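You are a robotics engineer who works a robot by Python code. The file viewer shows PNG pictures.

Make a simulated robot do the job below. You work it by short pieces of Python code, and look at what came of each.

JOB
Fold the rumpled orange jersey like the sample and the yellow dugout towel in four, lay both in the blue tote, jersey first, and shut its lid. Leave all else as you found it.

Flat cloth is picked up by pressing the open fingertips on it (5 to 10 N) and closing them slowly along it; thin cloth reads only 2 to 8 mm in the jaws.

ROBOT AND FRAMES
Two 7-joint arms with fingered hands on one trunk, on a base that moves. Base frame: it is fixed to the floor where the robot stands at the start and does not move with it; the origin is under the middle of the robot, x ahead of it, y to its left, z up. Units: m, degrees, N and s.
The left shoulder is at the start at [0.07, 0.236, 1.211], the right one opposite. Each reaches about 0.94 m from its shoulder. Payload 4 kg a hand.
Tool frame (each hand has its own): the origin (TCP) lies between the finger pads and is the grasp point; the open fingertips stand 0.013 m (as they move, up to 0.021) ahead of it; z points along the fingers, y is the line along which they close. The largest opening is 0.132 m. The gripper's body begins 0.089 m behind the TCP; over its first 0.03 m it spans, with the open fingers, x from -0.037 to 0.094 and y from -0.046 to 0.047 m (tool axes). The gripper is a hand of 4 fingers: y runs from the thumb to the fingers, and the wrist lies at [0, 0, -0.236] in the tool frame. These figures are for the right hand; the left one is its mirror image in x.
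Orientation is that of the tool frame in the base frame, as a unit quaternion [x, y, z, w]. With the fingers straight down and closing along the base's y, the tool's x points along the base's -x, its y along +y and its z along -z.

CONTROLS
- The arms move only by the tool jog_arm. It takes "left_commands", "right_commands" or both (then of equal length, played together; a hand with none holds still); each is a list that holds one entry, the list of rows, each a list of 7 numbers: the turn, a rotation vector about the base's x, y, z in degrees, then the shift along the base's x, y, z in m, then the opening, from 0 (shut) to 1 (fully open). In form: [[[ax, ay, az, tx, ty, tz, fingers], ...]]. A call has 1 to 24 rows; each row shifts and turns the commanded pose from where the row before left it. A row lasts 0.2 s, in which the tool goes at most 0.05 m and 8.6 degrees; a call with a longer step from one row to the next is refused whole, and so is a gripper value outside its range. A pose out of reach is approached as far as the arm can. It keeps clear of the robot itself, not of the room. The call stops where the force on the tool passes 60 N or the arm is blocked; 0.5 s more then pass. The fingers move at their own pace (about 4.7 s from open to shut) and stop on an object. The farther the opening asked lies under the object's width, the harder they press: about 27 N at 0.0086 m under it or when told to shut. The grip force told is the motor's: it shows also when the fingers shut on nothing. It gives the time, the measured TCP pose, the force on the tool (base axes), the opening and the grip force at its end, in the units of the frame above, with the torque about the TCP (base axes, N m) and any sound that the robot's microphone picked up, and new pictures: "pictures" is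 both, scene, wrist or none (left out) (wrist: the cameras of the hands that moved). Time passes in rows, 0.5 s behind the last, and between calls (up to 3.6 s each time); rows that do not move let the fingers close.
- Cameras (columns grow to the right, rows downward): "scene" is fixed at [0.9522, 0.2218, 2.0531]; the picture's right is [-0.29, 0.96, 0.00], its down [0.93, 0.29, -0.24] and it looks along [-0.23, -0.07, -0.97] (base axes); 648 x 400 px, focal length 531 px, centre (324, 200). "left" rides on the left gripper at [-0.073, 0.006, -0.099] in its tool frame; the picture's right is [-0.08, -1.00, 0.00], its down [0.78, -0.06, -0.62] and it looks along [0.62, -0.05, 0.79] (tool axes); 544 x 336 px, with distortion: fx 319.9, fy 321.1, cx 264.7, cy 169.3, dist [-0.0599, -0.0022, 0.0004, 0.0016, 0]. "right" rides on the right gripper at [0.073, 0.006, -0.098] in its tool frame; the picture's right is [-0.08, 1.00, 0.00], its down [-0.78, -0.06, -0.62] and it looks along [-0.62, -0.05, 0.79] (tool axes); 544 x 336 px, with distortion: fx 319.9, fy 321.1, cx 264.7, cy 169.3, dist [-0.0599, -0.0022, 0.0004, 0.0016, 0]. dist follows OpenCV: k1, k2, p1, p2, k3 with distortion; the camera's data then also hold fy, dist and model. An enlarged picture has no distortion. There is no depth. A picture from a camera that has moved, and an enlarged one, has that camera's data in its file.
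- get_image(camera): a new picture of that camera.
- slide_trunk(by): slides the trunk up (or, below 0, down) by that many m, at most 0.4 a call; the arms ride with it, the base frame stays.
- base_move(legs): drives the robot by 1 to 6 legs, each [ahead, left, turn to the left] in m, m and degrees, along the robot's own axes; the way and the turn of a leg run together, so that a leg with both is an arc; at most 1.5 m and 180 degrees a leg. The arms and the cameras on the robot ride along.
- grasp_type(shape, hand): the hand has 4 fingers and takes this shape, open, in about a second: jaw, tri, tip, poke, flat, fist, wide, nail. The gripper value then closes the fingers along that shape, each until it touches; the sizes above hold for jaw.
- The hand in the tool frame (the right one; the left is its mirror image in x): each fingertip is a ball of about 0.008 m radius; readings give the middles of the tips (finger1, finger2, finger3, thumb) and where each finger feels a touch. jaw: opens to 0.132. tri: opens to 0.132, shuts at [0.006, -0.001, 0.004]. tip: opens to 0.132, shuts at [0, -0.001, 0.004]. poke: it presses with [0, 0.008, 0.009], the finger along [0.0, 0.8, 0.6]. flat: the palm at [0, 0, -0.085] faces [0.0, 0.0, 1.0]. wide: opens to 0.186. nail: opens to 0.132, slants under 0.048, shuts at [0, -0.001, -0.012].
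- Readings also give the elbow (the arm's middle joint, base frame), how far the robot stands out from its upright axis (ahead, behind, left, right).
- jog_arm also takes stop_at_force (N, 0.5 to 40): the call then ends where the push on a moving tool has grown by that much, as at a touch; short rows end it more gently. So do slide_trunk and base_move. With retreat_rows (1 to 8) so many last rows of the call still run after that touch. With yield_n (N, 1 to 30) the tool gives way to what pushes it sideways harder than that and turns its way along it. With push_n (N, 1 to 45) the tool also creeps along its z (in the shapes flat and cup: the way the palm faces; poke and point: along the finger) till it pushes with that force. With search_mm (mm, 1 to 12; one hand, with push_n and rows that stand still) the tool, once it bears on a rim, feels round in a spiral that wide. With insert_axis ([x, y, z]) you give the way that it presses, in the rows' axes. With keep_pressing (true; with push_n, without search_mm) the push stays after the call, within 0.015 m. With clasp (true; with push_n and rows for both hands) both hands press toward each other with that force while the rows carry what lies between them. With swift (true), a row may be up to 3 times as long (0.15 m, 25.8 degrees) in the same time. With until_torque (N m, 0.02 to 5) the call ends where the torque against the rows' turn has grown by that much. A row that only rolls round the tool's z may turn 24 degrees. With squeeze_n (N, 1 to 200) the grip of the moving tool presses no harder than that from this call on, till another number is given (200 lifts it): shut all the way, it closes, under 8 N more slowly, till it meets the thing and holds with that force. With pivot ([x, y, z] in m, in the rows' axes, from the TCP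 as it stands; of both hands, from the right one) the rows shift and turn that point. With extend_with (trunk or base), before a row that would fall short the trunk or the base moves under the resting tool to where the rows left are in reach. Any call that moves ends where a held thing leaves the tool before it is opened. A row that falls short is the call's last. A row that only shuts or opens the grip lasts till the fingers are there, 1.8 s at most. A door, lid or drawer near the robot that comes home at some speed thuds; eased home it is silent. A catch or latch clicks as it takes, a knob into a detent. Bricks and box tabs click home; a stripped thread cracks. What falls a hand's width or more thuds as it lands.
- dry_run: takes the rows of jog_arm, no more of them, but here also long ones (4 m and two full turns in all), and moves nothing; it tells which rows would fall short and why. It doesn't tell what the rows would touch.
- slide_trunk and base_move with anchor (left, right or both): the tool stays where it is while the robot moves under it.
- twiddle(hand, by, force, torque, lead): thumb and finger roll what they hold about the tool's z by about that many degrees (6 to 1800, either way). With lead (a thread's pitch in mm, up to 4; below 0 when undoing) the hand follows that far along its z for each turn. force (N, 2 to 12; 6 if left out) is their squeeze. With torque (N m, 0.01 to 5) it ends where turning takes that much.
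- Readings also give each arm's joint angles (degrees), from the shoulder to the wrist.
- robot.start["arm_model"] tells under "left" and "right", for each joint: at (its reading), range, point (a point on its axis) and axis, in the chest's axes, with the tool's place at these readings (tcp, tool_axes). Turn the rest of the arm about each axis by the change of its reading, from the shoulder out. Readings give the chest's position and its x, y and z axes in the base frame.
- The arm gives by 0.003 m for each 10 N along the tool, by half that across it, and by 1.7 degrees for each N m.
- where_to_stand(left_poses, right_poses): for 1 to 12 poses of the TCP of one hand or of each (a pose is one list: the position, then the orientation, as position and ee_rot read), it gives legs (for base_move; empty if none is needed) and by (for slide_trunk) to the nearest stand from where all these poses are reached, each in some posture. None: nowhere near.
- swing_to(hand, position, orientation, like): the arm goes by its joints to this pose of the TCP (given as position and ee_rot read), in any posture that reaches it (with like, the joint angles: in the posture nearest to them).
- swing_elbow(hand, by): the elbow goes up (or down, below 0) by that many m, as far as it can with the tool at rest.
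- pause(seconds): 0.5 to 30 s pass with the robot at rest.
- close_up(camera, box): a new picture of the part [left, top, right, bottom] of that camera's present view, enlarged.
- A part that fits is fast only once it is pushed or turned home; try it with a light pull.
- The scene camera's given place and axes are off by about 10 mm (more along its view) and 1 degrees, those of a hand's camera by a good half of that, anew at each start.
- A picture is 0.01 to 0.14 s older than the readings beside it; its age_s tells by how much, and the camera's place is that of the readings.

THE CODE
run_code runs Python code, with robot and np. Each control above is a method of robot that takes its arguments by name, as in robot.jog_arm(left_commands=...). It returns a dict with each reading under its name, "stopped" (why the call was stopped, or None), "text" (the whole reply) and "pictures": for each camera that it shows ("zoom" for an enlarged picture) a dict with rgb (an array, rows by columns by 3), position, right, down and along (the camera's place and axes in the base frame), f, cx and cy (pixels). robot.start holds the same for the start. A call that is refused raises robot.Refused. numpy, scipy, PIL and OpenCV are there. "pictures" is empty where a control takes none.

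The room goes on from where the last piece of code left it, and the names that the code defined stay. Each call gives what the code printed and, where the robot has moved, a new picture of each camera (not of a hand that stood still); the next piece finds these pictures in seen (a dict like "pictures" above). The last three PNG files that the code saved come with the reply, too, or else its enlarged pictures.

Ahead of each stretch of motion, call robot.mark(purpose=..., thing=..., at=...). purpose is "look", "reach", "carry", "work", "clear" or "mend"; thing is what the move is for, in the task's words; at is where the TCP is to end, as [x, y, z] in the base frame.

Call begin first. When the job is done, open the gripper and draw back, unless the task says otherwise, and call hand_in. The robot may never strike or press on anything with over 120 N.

Request:
begin()

```text
The code runs in /workdir/runs/start0.
clock: 0.0
left_position: [0.3811, 0.3057, 0.9842]
left_ee_rot: [0.001, 1.0, -0.001, 0.001]
left_contact_force: [0.0, 0.0, 0.0]
left_torque: [0.0, 0.0, 0.0]
left_opening: 0.132
left_finger_force: 0.0
left_shape: jaw
left_fingertips: [[-0.0231, 0.0745, 0.0049], [-0.0002, 0.0738, 0.0047], [0.0227, 0.074, 0.0047], [0.0, -0.0764, 0.0041]]
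left_joint angles: [143.2, 60.5, -134.6, 135.6, -75.9, 19.1, -112.3]
left_elbow: [0.2019, 0.527, 1.3499]
right_position: [0.4817, -0.0682, 1.0162]
right_ee_rot: [0.003, 1.0, 0.003, 0.001]
right_contact_force: [0.0, 0.0, 0.0]
right_torque: [0.0, 0.0, 0.0]
right_opening: 0.132
right_finger_force: 0.1
right_shape: jaw
right_fingertips: [[0.0228, 0.0742, 0.0045], [0.0006, 0.0742, 0.0065], [-0.0231, 0.074, 0.0055], [-0.0001, -0.0746, 0.004]]
right_joint angles: [125.9, 19.7, -114.3, 108.5, -68.3, 28.1, 87.4]
right_elbow: [0.3501, -0.3258, 1.398]
trunk travel left (down, up): [-0.69, 0.25]
robot x, y, heading: [-0.0013, 0.0026, -0.2]
stands out: [0.52, 0.29, 0.61, 0.39]
chest position: [0.0038, 0.0013, 1.2106]
chest axes: [[1.0, 0.0, -0.0031], [0.0, 1.0, -0.0011], [0.0031, 0.0011, 1.0]]
at 0 s; pictures: scene, right, left
```

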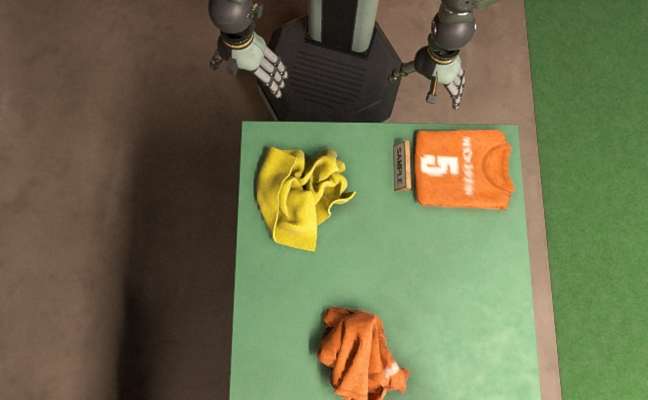

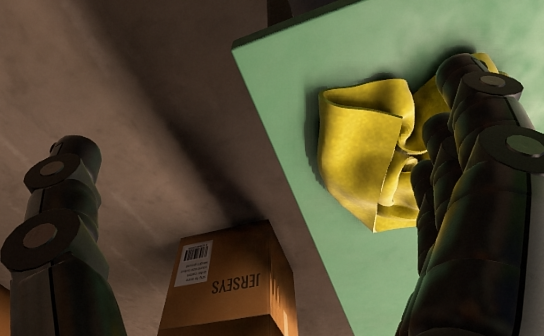

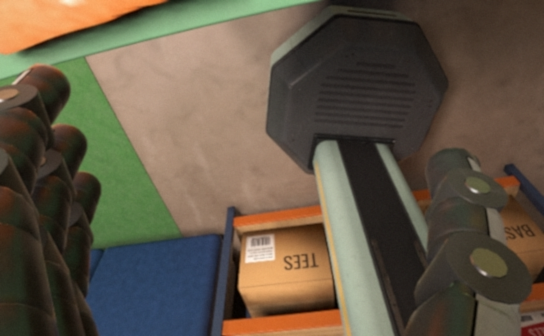

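```python
import json, os
from PIL import Image
print(os.getcwd())
for k,v in robot.start.items():
    if k not in ('pictures','text'):
        print(k, v)
for c,p in robot.start['pictures'].items():
    print(c, {k:(v if k!='rgb' else v.shape) for k,v in p.items()})
print([m for m in dir(robot) if not m.startswith('_')])
p=robot.get_image(camera='scene')
print(p.keys())
im=Image.fromarray(p['pictures']['scene']['rgb']).resize((1296,800),Image.LANCZOS); im.save('s.png')
```

```text
/workdir/runs/start0
stopped None
clock 0.0
left_position [0.3811, 0.3057, 0.9842]
left_ee_rot [0.001, 1.0, -0.001, 0.001]
left_contact_force [0.0, 0.0, 0.0]
left_torque [0.0, 0.0, 0.0]
left_opening 0.132
left_finger_force 0.0
left_shape jaw
left_fingertips [[-0.0231, 0.0745, 0.0049], [-0.0002, 0.0738, 0.0047], [0.0227, 0.074, 0.0047], [0.0, -0.0764, 0.0041]]
left_joint angles [143.2, 60.5, -134.6, 135.6, -75.9, 19.1, -112.3]
left_elbow [0.2019, 0.527, 1.3499]
right_position [0.4817, -0.0682, 1.0162]
right_ee_rot [0.003, 1.0, 0.003, 0.001]
right_contact_force [0.0, 0.0, 0.0]
right_torque [0.0, 0.0, 0.0]
right_opening 0.132
right_finger_force 0.1
right_shape jaw
right_fingertips [[0.0228, 0.0742, 0.0045], [0.0006, 0.0742, 0.0065], [-0.0231, 0.074, 0.0055], [-0.0001, -0.0746, 0.004]]
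right_joint angles [125.9, 19.7, -114.3, 108.5, -68.3, 28.1, 87.4]
right_elbow [0.3501, -0.3258, 1.398]
trunk travel left (down, up) [-0.69, 0.25]
robot x, y, heading [-0.0013, 0.0026, -0.2]
stands out [0.52, 0.29, 0.61, 0.39]
chest position [0.0038, 0.0013, 1.2106]
chest axes [[1.0, 0.0, -0.0031], [0.0, 1.0, -0.0011], [0.0031, 0.0011, 1.0]]
arm_model {'left': {'at': [143.21, 60.52, -134.56, 135.63, -75.88, 19.06, -112.32], 'range': [[-66.0, 170.0], [-23.0, 147.0], [-147.0, 147.0], [2.0, 144.0], [-84.0, 84.0], [-115.0, 115.0], [-172.0, 172.0]], 'point': [[0.0663, 0.161, 0.0007], [0.0663, 0.2342, 0.0007], [0.0968, 0.3249, 0.042], [0.1975, 0.5255, 0.1407], [0.3489, 0.2937, 0.0874], [0.3732, 0.3035, 0.0134], [0.3736, 0.3035, -0.0416]], 'axis': [[0.0, -1.0, -0.0011], [-0.8027, -0.0006, 0.5964], [-0.2935, -0.8701, -0.3959], [0.2076, 0.3462, -0.9149], [-0.8723, -0.3577, -0.3334], [-0.3786, 0.9255, -0.0024], [-0.0075, -0.0005, 1.0]], 'slides': [False, False, False, False, False, False, False], 'tcp': [0.375, 0.3036, -0.2229], 'tool_axes': [[-1.0, 0.0012, -0.0075], [0.0012, 1.0, 0.0005], [0.0075, 0.0005, -1.0]]}, 'right': {'at': [125.92, 19.73, -114.26, 108.55, -68.27, 28.07, 87.42], 'range': [[-66.0, 170.0], [-23.0, 147.0], [-147.0, 147.0], [2.0, 144.0], [-84.0, 84.0], [-115.0, 115.0], [-172.0, 172.0]], 'point': [[0.0663, -0.1635, 0.0003], [0.0663, -0.2368, 0.0002], [0.1455, -0.272, 0.058], [0.3459, -0.3273, 0.1881], [0.436, -0.0707, 0.1139], [0.4734, -0.072, 0.0449], [0.4739, -0.0716, -0.0101]], 'axis': [[0.0, -1.0, -0.0011], [0.5892, 0.0009, -0.808], [0.7606, -0.3382, 0.5542], [-0.4251, 0.3859, 0.8188], [0.8772, -0.0475, 0.4778], [0.05, 0.9987, 0.0075], [0.0086, 0.007, -0.9999]], 'slides': [False, False, False, False, False, False, False], 'tcp': [0.4755, -0.0704, -0.1914], 'tool_axes':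 [[-1.0, 0.0051, -0.0085], [0.0051, 1.0, 0.0071], [0.0086, 0.007, -0.9999]]}}
scene {'position': array([0.9522, 0.2218, 2.0531]), 'right': array([-0.2944,  0.9557,  0.    ]), 'down': array([ 0.9285,  0.2861, -0.2367]), 'along': array([-0.2262, -0.0697, -0.9716]), 'f': 530.7, 'cx': 324.0, 'cy': 200.0, 'age_s': 0.032, 'rgb': (400, 648, 3)}
right {'position': array([ 0.408 , -0.0626,  1.1143]), 'right': array([0.0817, 0.9967, 0.0043]), 'down': array([ 0.7831, -0.0669,  0.6183]), 'along': array([ 0.6165, -0.0472, -0.7859]), 'f': 319.9, 'cx': 264.7, 'cy': 169.3, 'fy': 321.1, 'dist': array([-0.0599, -0.0022,  0.0004,  0.0016,  0.    ]), 'model': 'radial', 'age_s': 0.039, 'rgb': (336, 544, 3)}
left {'position': array([0.4544, 0.311 , 1.0833]), 'right': array([ 0.0768, -0.9971,  0.0026]), 'down': array([-0.7859, -0.0589,  0.6156]), 'along': array([-0.6137, -0.0494, -0.788 ]), 'f': 319.9, 'cx': 264.7, 'cy': 169.3, 'fy': 321.1, 'dist': array([-0.0599, -0.0022,  0.0004,  0.0016,  0.    ]), 'model': 'radial', 'age_s': 0.029, 'rgb': (336, 544, 3)}
['Refused', 'start']
dict_keys(['stopped', 'text', 'taken', 'pictures'])
at 0 s; pictures: s.png
```

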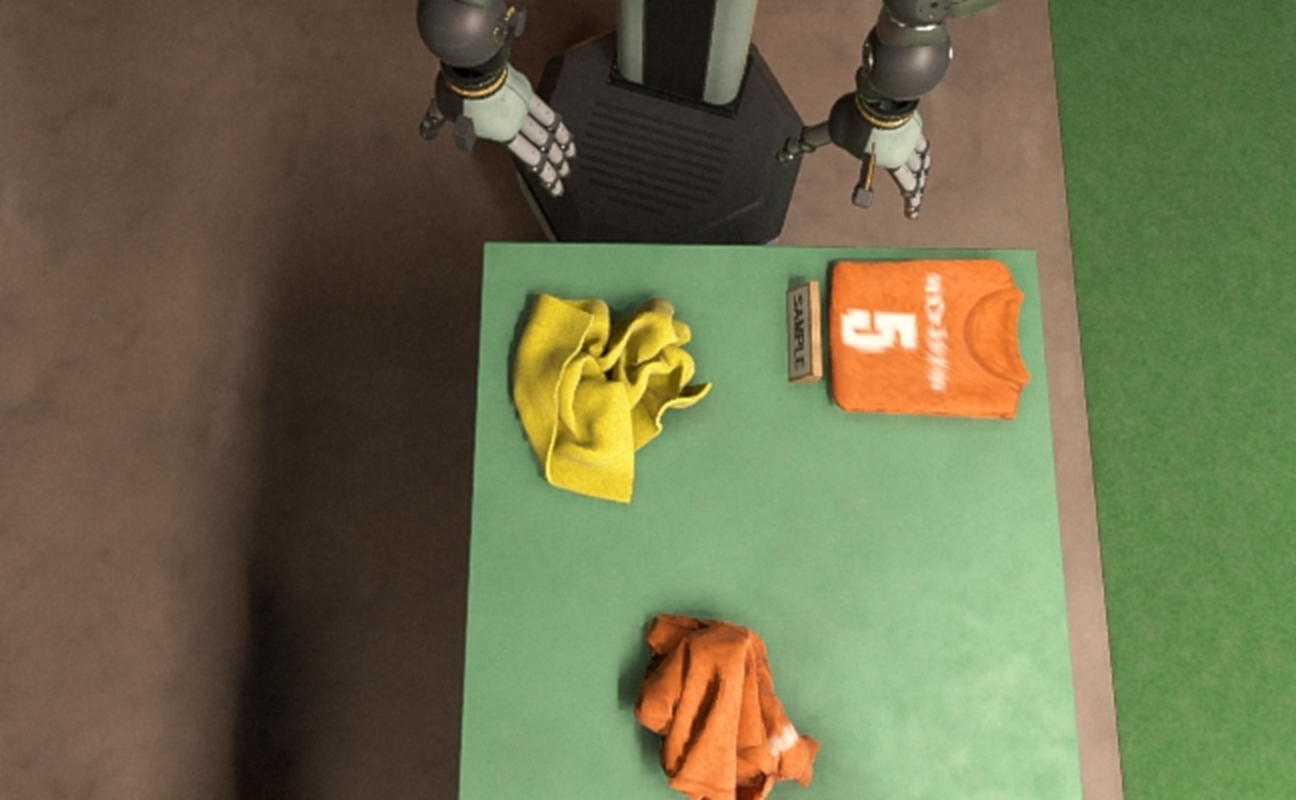

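```python
def zoom(cam, box, name):
    r=robot.close_up(camera=cam, box=box)
    p=r['pictures']['zoom']
    Image.fromarray(p['rgb']).save(name)
    return p
z1=zoom('scene',[380,110,540,230],'z1.png')
z2=zoom('scene',[235,130,375,260],'z2.png')
z3=zoom('scene',[290,290,440,400],'z3.png')
print({k:(v if k!='rgb' else v.shape) for k,v in z1.items()})
```

```text
{'position': array([0.9522, 0.2218, 2.0531]), 'right': array([-0.2944,  0.9557,  0.    ]), 'down': array([ 0.9285,  0.2861, -0.2367]), 'along': array([-0.2262, -0.0697, -0.9716]), 'f': 1769.0, 'cx': -129.3, 'cy': 300.0, 'age_s': 0.032, 'rgb': (400, 648, 3)}
at 0 s; pictures: z1.png, z2.png, z3.png
```

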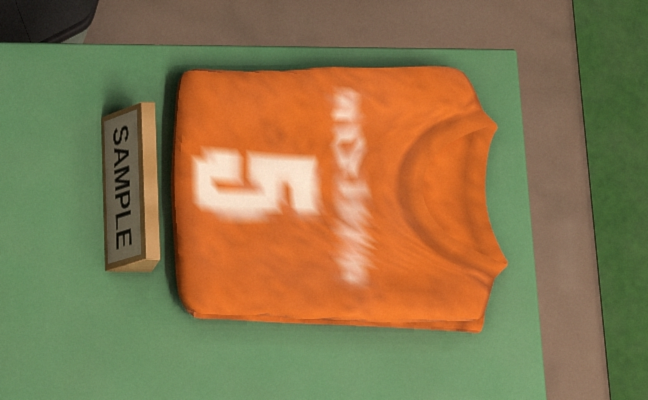

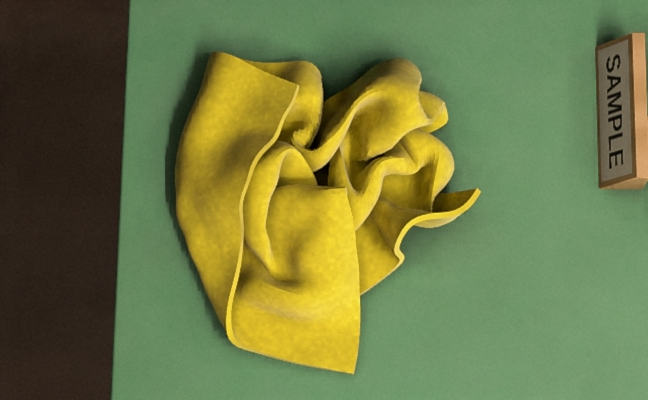

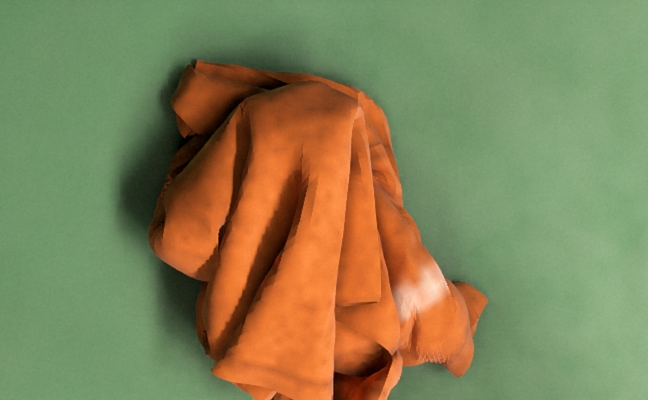

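```python
import cv2
def ray(p,u,v):
    if 'dist' in p and p['dist'] is not None:
        K=np.array([[p['f'],0,p['cx']],[0,p.get('fy',p['f']),p['cy']],[0,0,1.]])
        x,y=cv2.undistortPoints(np.array([[[u,v]]],float),K,np.array(p['dist'],float))[0,0]
    else:
        x=(u-p['cx'])/p['f']; y=(v-p['cy'])/p.get('fy',p['f'])
    d=p['along']+x*p['right']+y*p['down']
    return np.array(p['position']),d/np.linalg.norm(d)
def onz(p,u,v,z):
    o,d=ray(p,u,v); return o+d*(z-o[2])/d[2]
def tri(*rays):
    A=np.zeros((3,3));b=np.zeros(3)
    for o,d in rays:
        M=np.eye(3)-np.outer(d,d);A+=M;b+=M@o
    X=np.linalg.solve(A,b)
    return X,[float(np.linalg.norm(np.cross(X-o,d))) for o,d in rays]
def proj(p,X):
    X=np.atleast_2d(X)-p['position']
    x=X@p['right']/(X@p['along']);y=X@p['down']/(X@p['along'])
    if 'dist' in p and p['dist'] is not None:
        k1,k2,p1,p2,k3=p['dist'];r2=x*x+y*y;s=1+k1*r2+k2*r2*r2
        x,y=x*s+2*p1*x*y+p2*(r2+2*x*x),y*s+p1*(r2+2*y*y)+2*p2*x*y
    return np.stack([p['cx']+p['f']*x,p['cy']+p.get('fy',p['f'])*y],-1)
S0=robot.start['pictures']['scene'];R0=robot.start['pictures']['right'];L0=robot.start['pictures']['left']
print(tri(ray(S0,242.5,121.3),ray(R0,232,48)))
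print(tri(ray(S0,316,251),ray(R0,374,232)))
for n,p in (('r',R0),('l',L0)):
    Image.fromarray(p['rgb']).resize((1360,840),Image.LANCZOS).save(n+'.png')
```

```text
(array([ 0.51476143, -0.11770183,  0.77439555]), [0.013900834714741265, 0.013900834714741269])
(array([0.79544538, 0.11422931, 0.78198228]), [0.03740951754722862, 0.037409517547228634])
at 0 s; pictures: r.png, l.png
```

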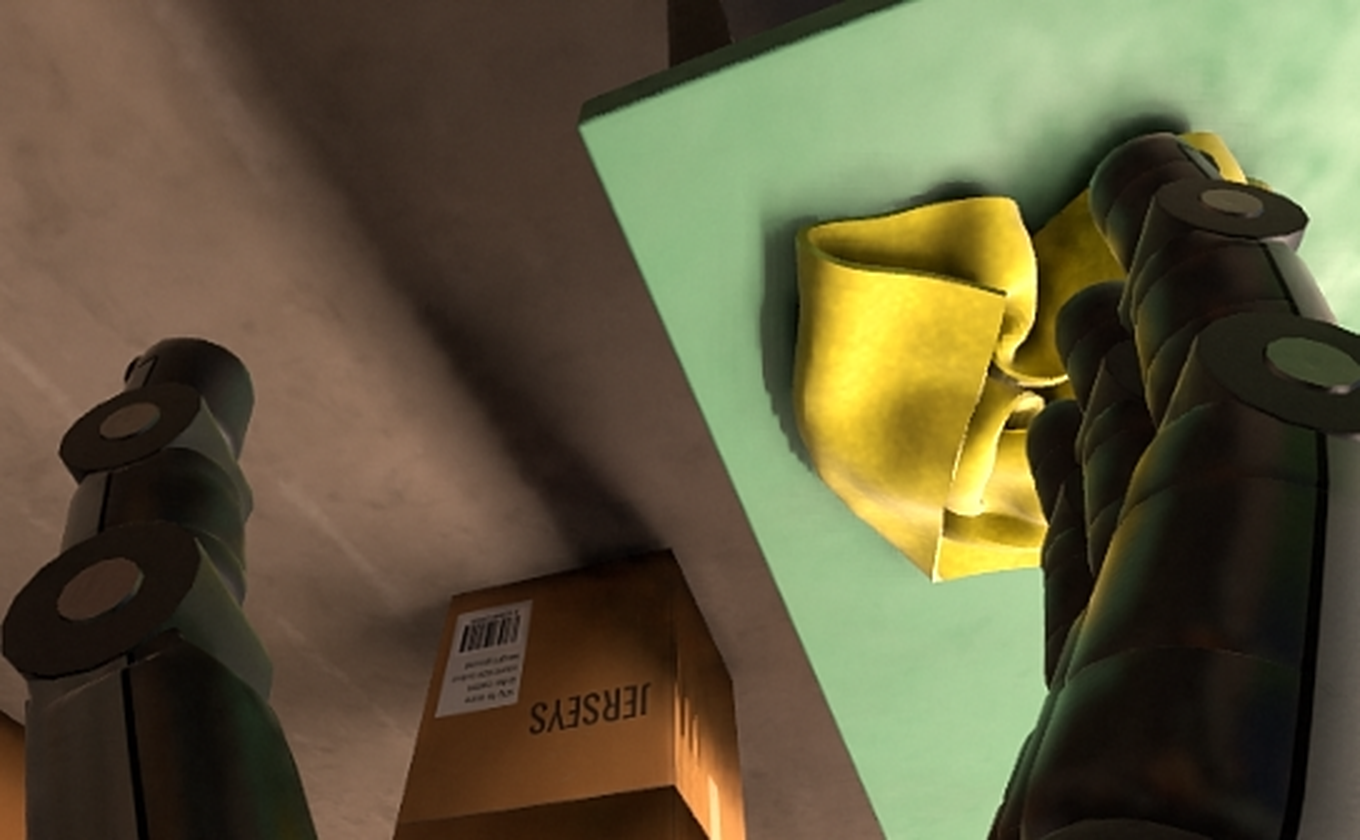

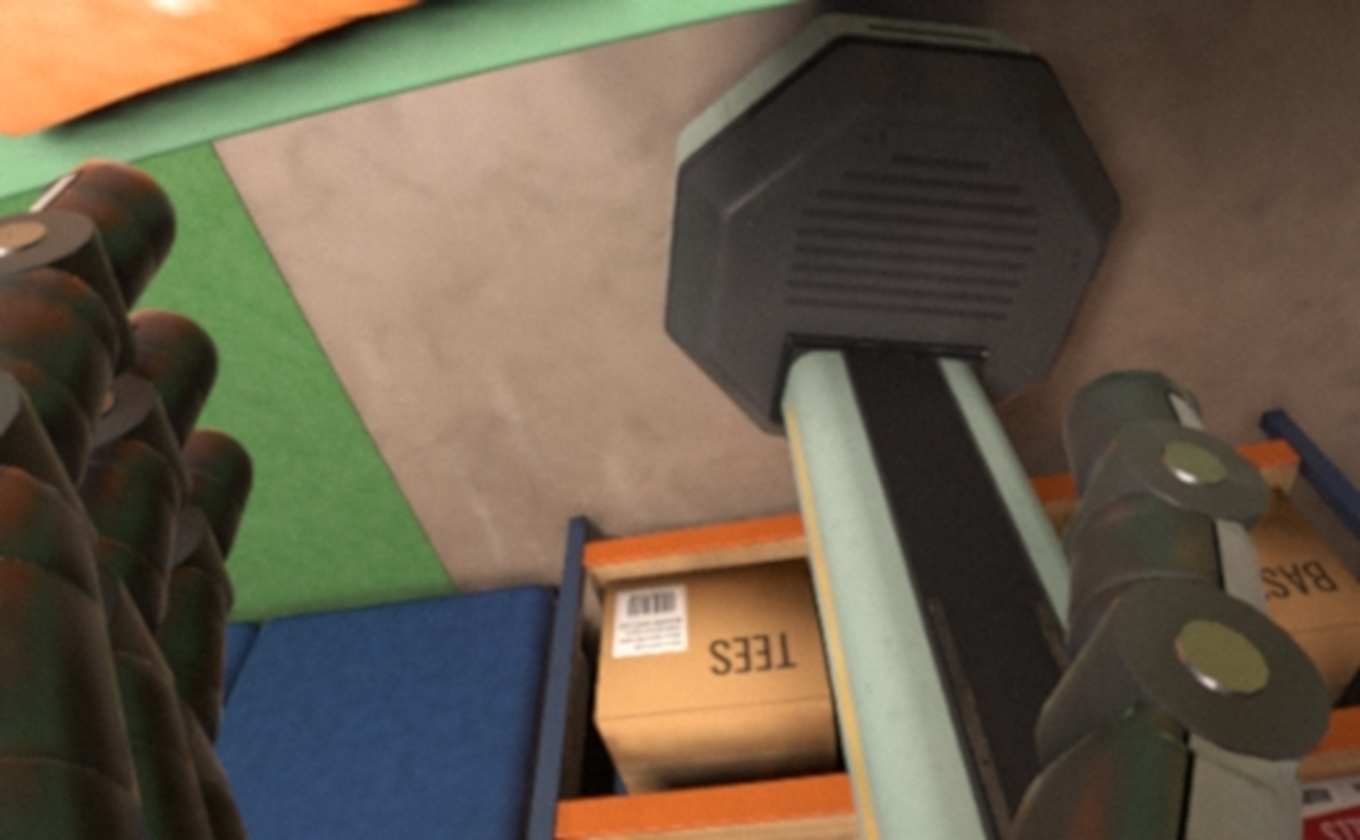

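```python
ZT=0.775
for n,(u,v) in dict(cornerR=(242.5,121.3),cornerL=(518,125.5),edgeR=(229.5,399),edgeL=(540.5,399),sample1=(416,131),sample2=(505,131),sample3=(508,209),sample4=(418,205),towelA=(316,251),towelB=(355,192),towelC=(270,147),jersey=(360,350),sign=(402,165)).items():
    print(n,onz(S0,u,v,ZT).round(3))
print('floor')
for n,(u,v) in dict(box1=(453/2.5,597/2.5),box2=(672/2.5,550/2.5),box3=(730/2.5,680/2.5),other=(10,290)).items(): print(n,onz(R0,u,v,0).round(3))
for n,(u,v) in dict(shelf1=(578/2.5,520/2.5),shelf2=(1270/2.5,412/2.5),mat=(455/2.5,592/2.5),mat2=(230/2.5,625/2.5)).items(): print(n,onz(L0,u,v,0).round(3))
print(onz(R0,355,335,ZT),onz(R0,232,48,ZT),onz(R0,360,2,ZT))
print(onz(L0,0,78,ZT),onz(L0,320,1,ZT))
```

```text
cornerR [ 0.517 -0.132  0.775]
cornerL [0.32  0.548 0.775]
edgeR [1.162 0.062 0.775]
edgeL [0.954 0.737 0.775]
sample1 [0.412 0.302 0.775]
sample2 [0.345 0.519 0.775]
sample3 [0.543 0.571 0.775]
sample4 [0.598 0.356 0.775]
towelA [0.782 0.149 0.775]
towelB [0.612 0.198 0.775]
towelC [ 0.563 -0.042  0.775]
jersey [0.972 0.315 0.775]
sign [0.51  0.291 0.775]
floor
box1 [ 1.716 -0.616  0.   ]
box2 [ 1.609 -0.136  0.   ]
box3 [ 2.071 -0.031  0.   ]
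other [ 2.169 -1.941  0.   ]
shelf1 [-0.633  0.384  0.   ]
shelf2 [-0.284 -0.825  0.   ]
mat [-0.862  0.637  0.   ]
mat2 [-1.02   1.148  0.   ]
[1.18598363 0.0883569  0.775     ] [ 0.51060731 -0.10403166  0.775     ] [0.47618158 0.02618485 0.775     ]
[0.31412777 0.57764835 0.775     ] [0.40464621 0.25767626 0.775     ]
at 0 s; pictures: none, as the robot has not moved
```

```python
from scipy.spatial.transform import Rotation as Rot
# work frame W: origin near right corner of table; X = across table (away from the working side), Y = to the left seen from the working side
TH=np.radians(16.6)
O=np.array([0.517,-0.128,0]);U=np.array([np.cos(TH),np.sin(TH),0]);V=np.array([-np.sin(TH),np.cos(TH),0]);Zv=np.array([0,0,1.])
def B(u,v,z): return O+u*U+v*V+z*Zv
def T(P):
    P=np.array(P,float)-O; return np.array([P@U,P@V,P[...,2]]).T
for n,(u,v) in dict(cornerR=(242.5,121.3),cornerL=(518,125.5),edgeR=(229.5,399),edgeL=(540.5,399),sample1=(416,131),sample2=(505,131),sample3=(508,209),sample4=(418,205)).items():
    print(n,T(onz(S0,u,v,ZT)).round(3))
def topview(p,ur=(-0.05,0.75),vr=(-0.05,0.75),z=None,s=1000,grid=0.05,name=None):
    z=ZT if z is None else z
    us=np.arange(ur[0],ur[1],1/s);vs=np.arange(vr[1],vr[0],-1/s)
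    uu,vv=np.meshgrid(us,vs)
    P=O+uu.reshape(-1,1)*U+vv.reshape(-1,1)*V+z*Zv
    q=proj(p,P).reshape(len(vs),len(us),2).astype(np.float32)
    D=(P-p['position']);dep=D@p['along']; bad=(dep<0.02)|(np.linalg.norm(D,axis=1)>1.6*dep)
    q[bad.reshape(len(vs),len(us))]=-10
    im=cv2.remap(p['rgb'],q[...,0],q[...,1],cv2.INTER_CUBIC).copy()
    if grid:
        ov=im.copy()
        for g in np.arange(np.ceil(ur[0]/grid-1e-6)*grid,ur[1],grid):
            x=int(round((g-ur[0])*s));cv2.line(ov,(x,0),(x,im.shape[0]),(255,255,255),1)
        for g in np.arange(np.ceil(vr[0]/grid-1e-6)*grid,vr[1],grid):
            y=int(round((vr[1]-g)*s));cv2.line(ov,(0,y),(im.shape[1],y),(255,255,255),1)
        im=cv2.addWeighted(im,0.78,ov,0.22,0)
        for g in np.arange(np.ceil(ur[0]/grid-1e-6)*grid,ur[1],grid):
            x=int(round((g-ur[0])*s));cv2.putText(im,'%.2f'%g,(x+2,12),0,0.38,(0,0,255),1,cv2.LINE_AA)
        for g in np.arange(np.ceil(vr[0]/grid-1e-6)*grid,vr[1],grid):
            y=int(round((vr[1]-g)*s));cv2.putText(im,'%.2f'%g,(2,y-2),0,0.38,(0,0,255),1,cv2.LINE_AA)
    if name: Image.fromarray(im).save(name)
    return im
topview(S0,name='t.png');
```

```text
cornerR [-0.001 -0.003  0.775]
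cornerL [0.004 0.704 0.775]
edgeR [ 0.673 -0.002  0.775]
edgeL [0.666 0.704 0.775]
sample1 [0.022 0.442 0.775]
sample2 [0.02  0.67  0.775]
sample3 [0.224 0.662 0.775]
sample4 [0.216 0.441 0.775]
at 0 s; pictures: t.png
```

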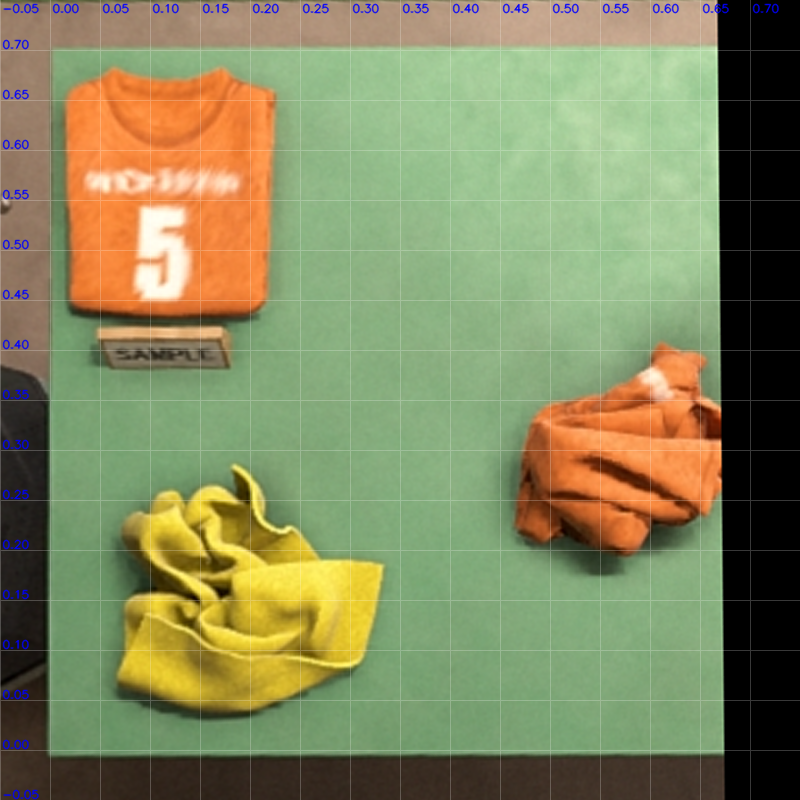

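```python
from scipy.spatial.transform import Slerp
from scipy.interpolate import PchipInterpolator
ST=dict(robot.start)
LOG=[]
def upd(r):
    for k,v in r.items():
        if k not in('pictures',): ST[k]=v
    LOG.append({k:v for k,v in r.items() if k!='pictures'})
    return r
def pos(h): return np.array(ST[h+'_position'],float)
def rot(h): return Rot.from_quat(ST[h+'_ee_rot'])
OPEN={'left':1.0,'right':1.0}
def Rzy(z,y):
    z=np.array(z,float);z/=np.linalg.norm(z);y=np.array(y,float);y=y-z*(y@z);y/=np.linalg.norm(y)
    return Rot.from_matrix(np.stack([np.cross(y,z),y,z],1))
def Rh(h,look,tilt=0,roll=0):
    """look: base-frame heading (deg) in which the hand camera looks; tilt: fingers lean toward that heading; roll: fingers lean to the left of it"""
    R0_=Rzy([0,0,-1],[0,1,0] if h=='right' else [0,-1,0])
    return Rot.from_euler('z',look,degrees=True)*Rot.from_euler('x',roll,degrees=True)*Rot.from_euler('y',-tilt,degrees=True)*R0_
def show(r=None):
    for h in('left','right'):
        print(h[0].upper(),'uvz',T(pos(h)).round(4),'F',ST[h+'_contact_force'],'open',ST[h+'_opening'],'grip',ST[h+'_finger_force'],'q',ST[h+'_joint angles'])
    print('t',ST.get('clock'),'stopped',ST.get('stopped'),'base',ST.get('robot x, y, heading'),'trunk',ST.get('trunk travel left (down, up)'))
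def build(paths,step=0.04,dstep=7.5,ease=True,minrows=1):
    """paths: {hand:[(pos,rot,open),...]} same number of waypoints for each hand; smooth curve through them."""
    hs=list(paths);n=len(paths[hs[0]])
    W={}
    for h in hs:
        P=[pos(h)];Rr=[rot(h)];G=[OPEN[h]]
        for p,r,g in paths[h]:
            P.append(P[-1] if p is None else np.array(p,float));Rr.append(Rr[-1] if r is None else r);G.append(G[-1] if g is None else g)
        W[h]=(np.array(P),Rr,np.array(G,float))
    seg=[]
    for i in range(n):
        seg.append(max(max(np.linalg.norm(W[h][0][i+1]-W[h][0][i])/step,np.degrees((W[h][1][i+1]*W[h][1][i].inv()).magnitude())/dstep,0.05) for h in hs))
    t=np.r_[0,np.cumsum(seg)]
    N=max(minrows,int(np.ceil(t[-1]))+(1 if ease and t[-1]>1.5 else 0))
    while True:
        w=np.ones(N)
        if ease and N>=3: w[0]=0.55;w[-1]=0.45
        s=np.r_[0,np.cumsum(w)];s=np.clip(s/s[-1]*t[-1],0,t[-1])
        out={};ok=True
        for h in hs:
            P,Rr,G=W[h]
            pp=PchipInterpolator(t,P)(s) if n>1 else P[0]+(P[1]-P[0])*(s/t[-1])[:,None]
            rr=Slerp(t,Rot.concatenate(Rr))(s);gg=np.interp(s,t,G)
            rows=[]
            for i in range(N):
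                dr=(rr[i+1]*rr[i].inv()).as_rotvec(degrees=True);dp=pp[i+1]-pp[i]
                if np.linalg.norm(dr)>8.5 or np.linalg.norm(dp)>0.0495: ok=False
                rows.append([*map(float,dr),*map(float,dp),float(np.clip(gg[i+1],0,1))])
            out[h]=rows
        if ok: return out
        N+=1
def play(rows,**kw):
    N=len(next(iter(rows.values())));k=int(np.ceil(N/24));sz=int(np.ceil(N/k));r=None
    for i in range(0,N,sz):
        a={h+'_commands':[v[i:i+sz]] for h,v in rows.items()}
        r=upd(robot.jog_arm(**a,**kw))
        for h,v in rows.items(): OPEN[h]=v[i:i+sz][-1][6]
        if r['stopped']: print('STOPPED',r['stopped']);break
    return r
def go(left=None,right=None,step=0.04,dstep=7.5,ease=True,minrows=1,**kw):
    p={h:w for h,w in(('left',left),('right',right)) if w is not None}
    return play(build(p,step,dstep,ease,minrows),**kw)
def dry(left=None,right=None,step=0.2,dstep=30):
    p={h:w for h,w in(('left',left),('right',right)) if w is not None}
    rows=build(p);N=len(next(iter(rows.values())));m=int(np.ceil(N/24));a={}
    for h,v in rows.items():
        o=[]
        for i in range(0,N,m):
            R_=Rot.identity();d=np.zeros(3)
            for x in v[i:i+m]: R_=Rot.from_rotvec(x[:3],degrees=True)*R_;d+=x[3:6]
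            o.append([*map(float,R_.as_rotvec(degrees=True)),*map(float,d),v[i][6]])
        a[h+'_commands']=[o]
    r=robot.dry_run(**a);print(N,'rows:',r['text']);return r
Lp=[([0.40,0.29,1.05],Rh('left',-90,5),1),([0.42,0.27,1.10],Rh('left',-20,22),1)]
Rp=[([0.47,-0.13,1.06],Rh('right',0,12),1),([0.45,-0.2,1.12],Rh('right',17,25),1)]
dry(Lp,Rp);
```

```text
23 rows: every row is in reach
left fingertips at the last pose, as now bent (base frame): [[0.375, 0.206, 1.088], [0.395, 0.199, 1.097], [0.416, 0.191, 1.105], [0.446, 0.34, 1.097]]
right fingertips at the last pose, as now bent (base frame): [[0.409, -0.136, 1.106], [0.429, -0.13, 1.116], [0.449, -0.124, 1.126], [0.473, -0.272, 1.117]]
at 0 s; pictures: scene
```

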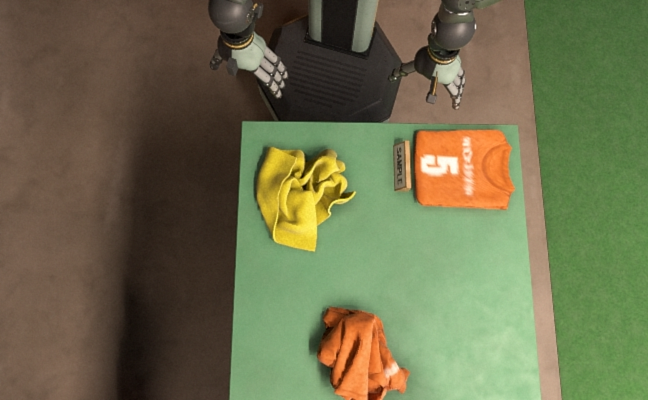

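```python
Lp=[([0.38,0.30,1.05],Rh('left',-85,5),1),([0.38,0.28,1.10],Rh('left',12,18),1)]
Rp=[([0.47,-0.13,1.06],Rh('right',5,12),1),([0.45,-0.2,1.12],Rh('right',12,25),1)]
robot.mark(purpose='look',thing='blue tote',at=[0.45,-0.2,1.12])
r=go(Lp,Rp,dstep=8.3);show()
def hands(flip=True,sc=2,which=('left','right')):
    out={}
    for c in which:
        p=robot.get_image(camera=c)['pictures'][c];out[c]=p
        im=Image.fromarray(p['rgb']).resize((544*sc,336*sc),Image.LANCZOS)
        (im.rotate(180) if flip else im).save(c+'.png')
    return out
H1=hands()
```

```text
L uvz [-0.013   0.4357  1.094 ] F [-0.3, -0.1, 0.2] open 0.132 grip 0.1 q [156.0, 64.6, -118.8, 144.0, -84.0, 26.2, 68.6]
R uvz [-0.081  -0.0431  1.1123] F [-0.1, -0.1, -0.1] open 0.132 grip 0.0 q [145.2, 50.3, -111.7, 136.4, -73.1, 16.8, 75.2]
t 6.3 stopped None base [-0.0013, 0.0026, -0.2] trunk [-0.69, 0.25]
at 6 s; pictures: scene, right, left, left.png, right.png
```

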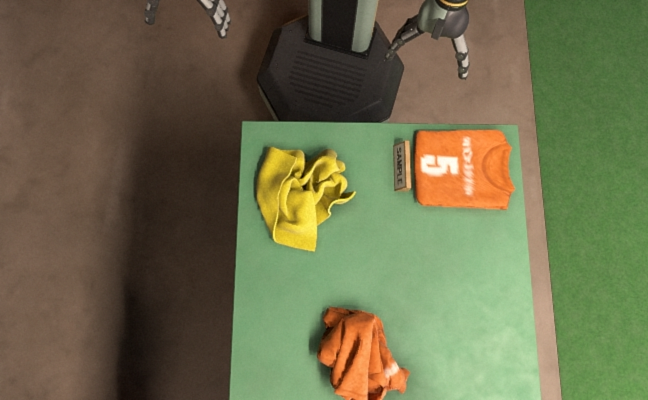

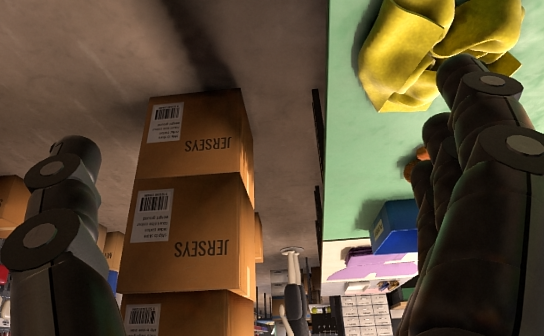

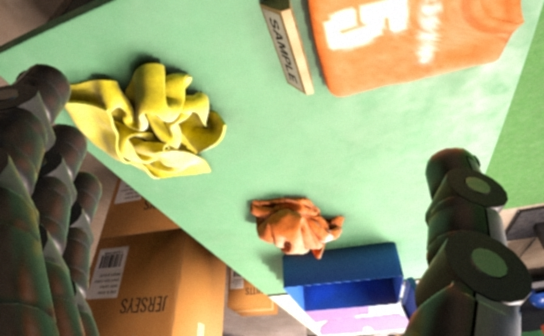

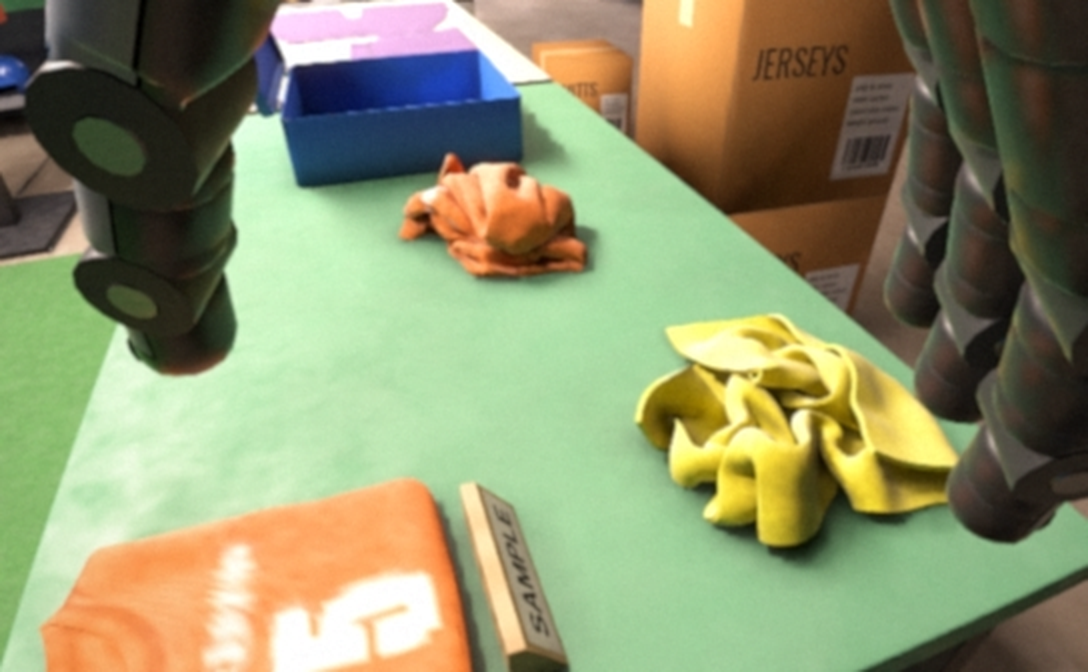

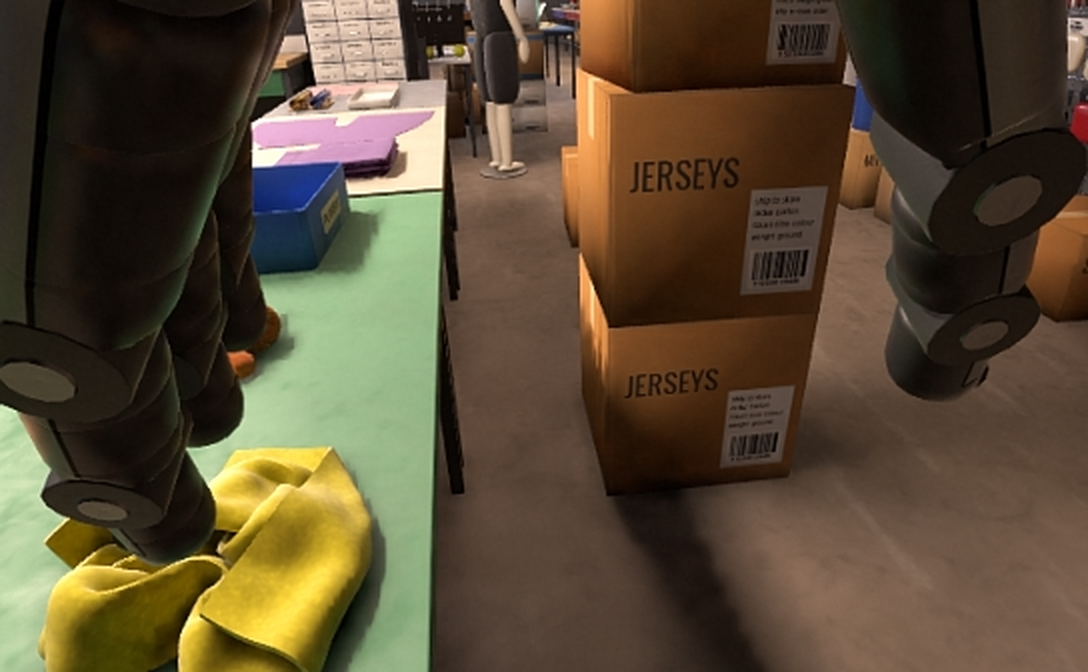

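```python
def uf(x,y,sc=2): return (544-x/sc-0.5,336-y/sc-0.5)   # from flipped enlarged picture to raw pixel
L1,R1=H1['left'],H1['right']
def TL(p,x,y,z): return T(onz(p,*uf(x,y),z)).round(3)
print('tote bottom near-left',TL(L1,298,186,ZT),'near-right',TL(R1,316,269,ZT),'far-right',TL(R1,349,213,ZT))
print('tote top near-right',[T(x[0]).round(3) for x in [tri(ray(L1,*uf(522,96)),ray(R1,*uf(305,211)))]],tri(ray(L1,*uf(522,96)),ray(R1,*uf(305,211)))[1])
print('tote top far-right',T(tri(ray(L1,*uf(481,49)),ray(R1,*uf(341,162)))[0]).round(3))
print('table end',TL(L1,553,82,ZT),TL(R1,442,191,ZT),TL(L1,250,116,ZT))
print('edge',TL(R1,432,660,ZT),TL(R1,438,350,ZT),TL(L1,1080,515,ZT),TL(L1,730,215,ZT),TL(L1,5,650,ZT),TL(L1,115,320,ZT))
print('box',TL(R1,608,495,0),TL(R1,789,477,0),TL(R1,583,400,0),'leg',TL(R1,458,493,0))
print('towel corner',T(tri(ray(L1,*uf(667,328)),ray(S0,316,251))[0]),T(tri(ray(R1,*uf(232,451)),ray(S0,316,251))[0]),T(tri(ray(L1,*uf(667,328)),ray(R1,*uf(232,451)))[0]))
def zoomh(cam,box,name):
    # box in flipped 2x picture coordinates
    l,t,r_,b=box; bx=[544-r_/2,336-b/2,544-l/2,336-t/2]
    p=robot.close_up(camera=cam,box=[float(x) for x in bx])['pictures']['zoom']
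    Image.fromarray(p['rgb']).rotate(180).resize((1088,672),Image.LANCZOS).save(name);return p
za=zoomh('left',[220,0,640,290],'a.png');zb=zoomh('left',[0,440,600,672],'b.png');zc=zoomh('right',[220,130,460,290],'c.png')
```

```text
tote bottom near-left [0.888 0.547 0.775] near-right [0.842 0.222 0.775] far-right [1.14  0.204 0.775]
tote top near-right [array([0.802, 0.209, 0.892])] [0.005544526612132826, 0.005544526612133112]
tote top far-right [1.112 0.196 0.892]
table end [ 1.288 -0.002  0.775] [1.246 0.012 0.775] [1.287 0.636 0.775]
edge [0.096 0.026 0.775] [0.525 0.021 0.775] [ 0.04  -0.01   0.775] [ 0.577 -0.02   0.775] [0.192 0.747 0.775] [0.585 0.748 0.775]
box [ 1.04  -0.324  0.   ] [ 1.005 -0.815  0.   ] [ 1.479 -0.346  0.   ] leg [1.127 0.064 0.   ]
towel corner [0.33901894 0.19530563 0.7982731 ] [0.33200689 0.20101767 0.80126014] [0.3249197  0.20946386 0.80752987]
at 6 s; pictures: a.png, b.png, c.png
```

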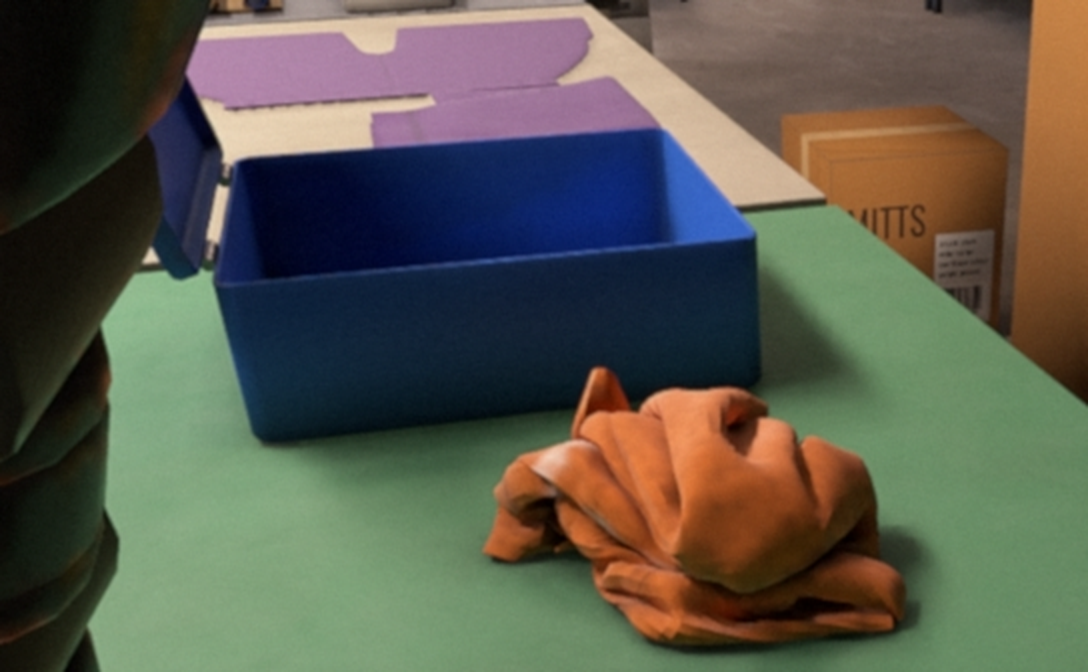

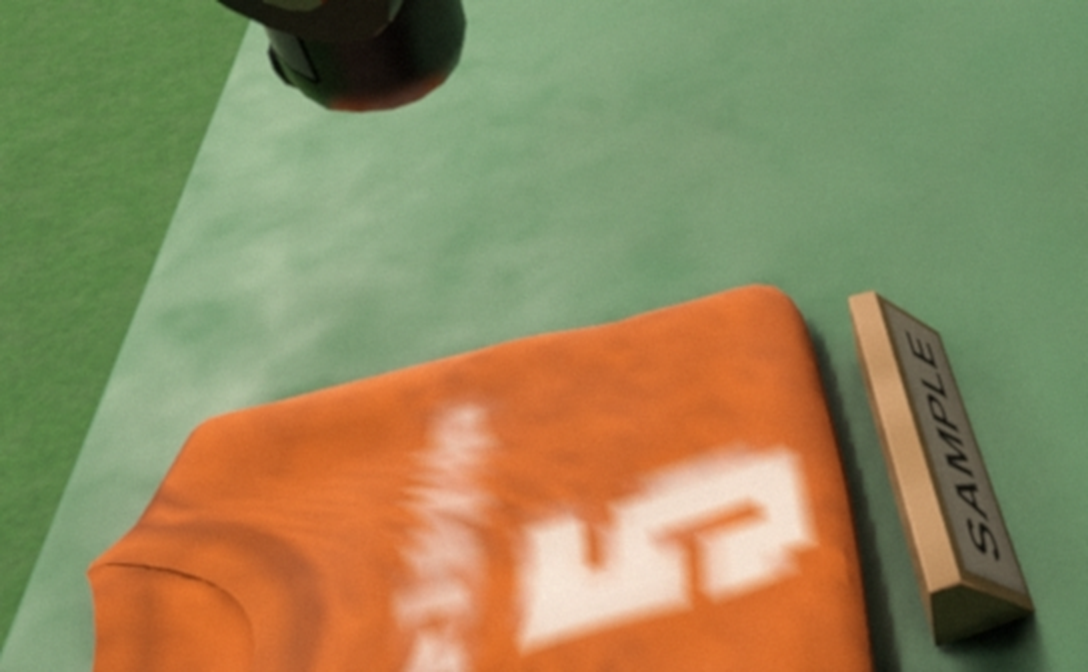

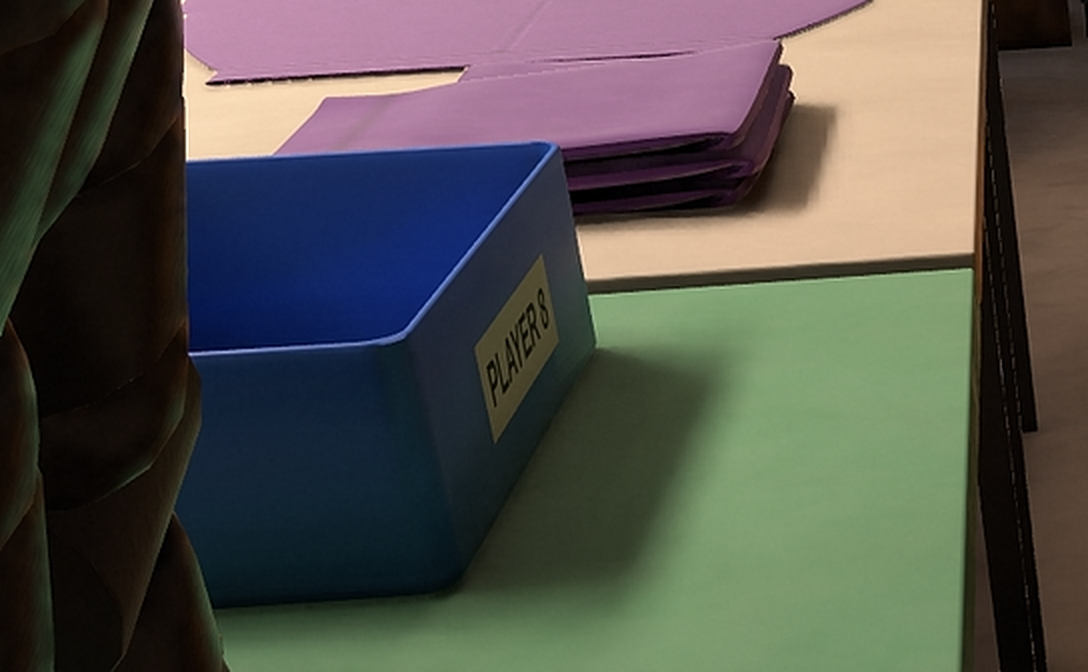

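```python
def basepose():
    x,y,hd=ST['robot x, y, heading'];t=T([x,y,0]);return t[0],t[1],hd-np.degrees(TH)
print(basepose())
robot.mark(purpose='reach',thing='rumpled orange jersey',at=B(0.7,0.2,1.11).tolist())
a=45
r=upd(robot.base_move(legs=[[0,-0.6*np.radians(a),a]]));show();print(basepose(),ST['stands out'])
print({k:v for k,v in r['pictures']['scene'].items() if k!='rgb'})
H2=hands()
```

```text
(np.float64(-0.459387689562189), np.float64(0.2732292090511442), np.float64(-16.8))
L uvz [-0.2106  0.2467  1.0938] F [0.0, 0.0, 0.3] open 0.132 grip 0.1 q [156.1, 64.6, -118.9, 144.0, -84.0, 26.2, 68.5]
R uvz [ 0.0718 -0.1455  1.1125] F [0.2, 0.0, -0.1] open 0.132 grip 0.1 q [145.2, 50.3, -111.7, 136.4, -73.1, 16.8, 75.2]
t 9.2 stopped None base [0.1677, -0.4216, 43.8] trunk [-0.69, 0.25]
(np.float64(-0.41862017993077133), np.float64(-0.1815725611284058), np.float64(27.199999999999996)) [0.48, 0.29, 0.61, 0.56]
{'position': array([0.9522, 0.2218, 2.0531]), 'right': array([-0.2944,  0.9557,  0.    ]), 'down': array([ 0.9285,  0.2861, -0.2367]), 'along': array([-0.2262, -0.0697, -0.9716]), 'f': 530.7, 'cx': 324.0, 'cy': 200.0, 'age_s': 0.03}
at 9 s; pictures: scene, right, left, left.png, right.png
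```

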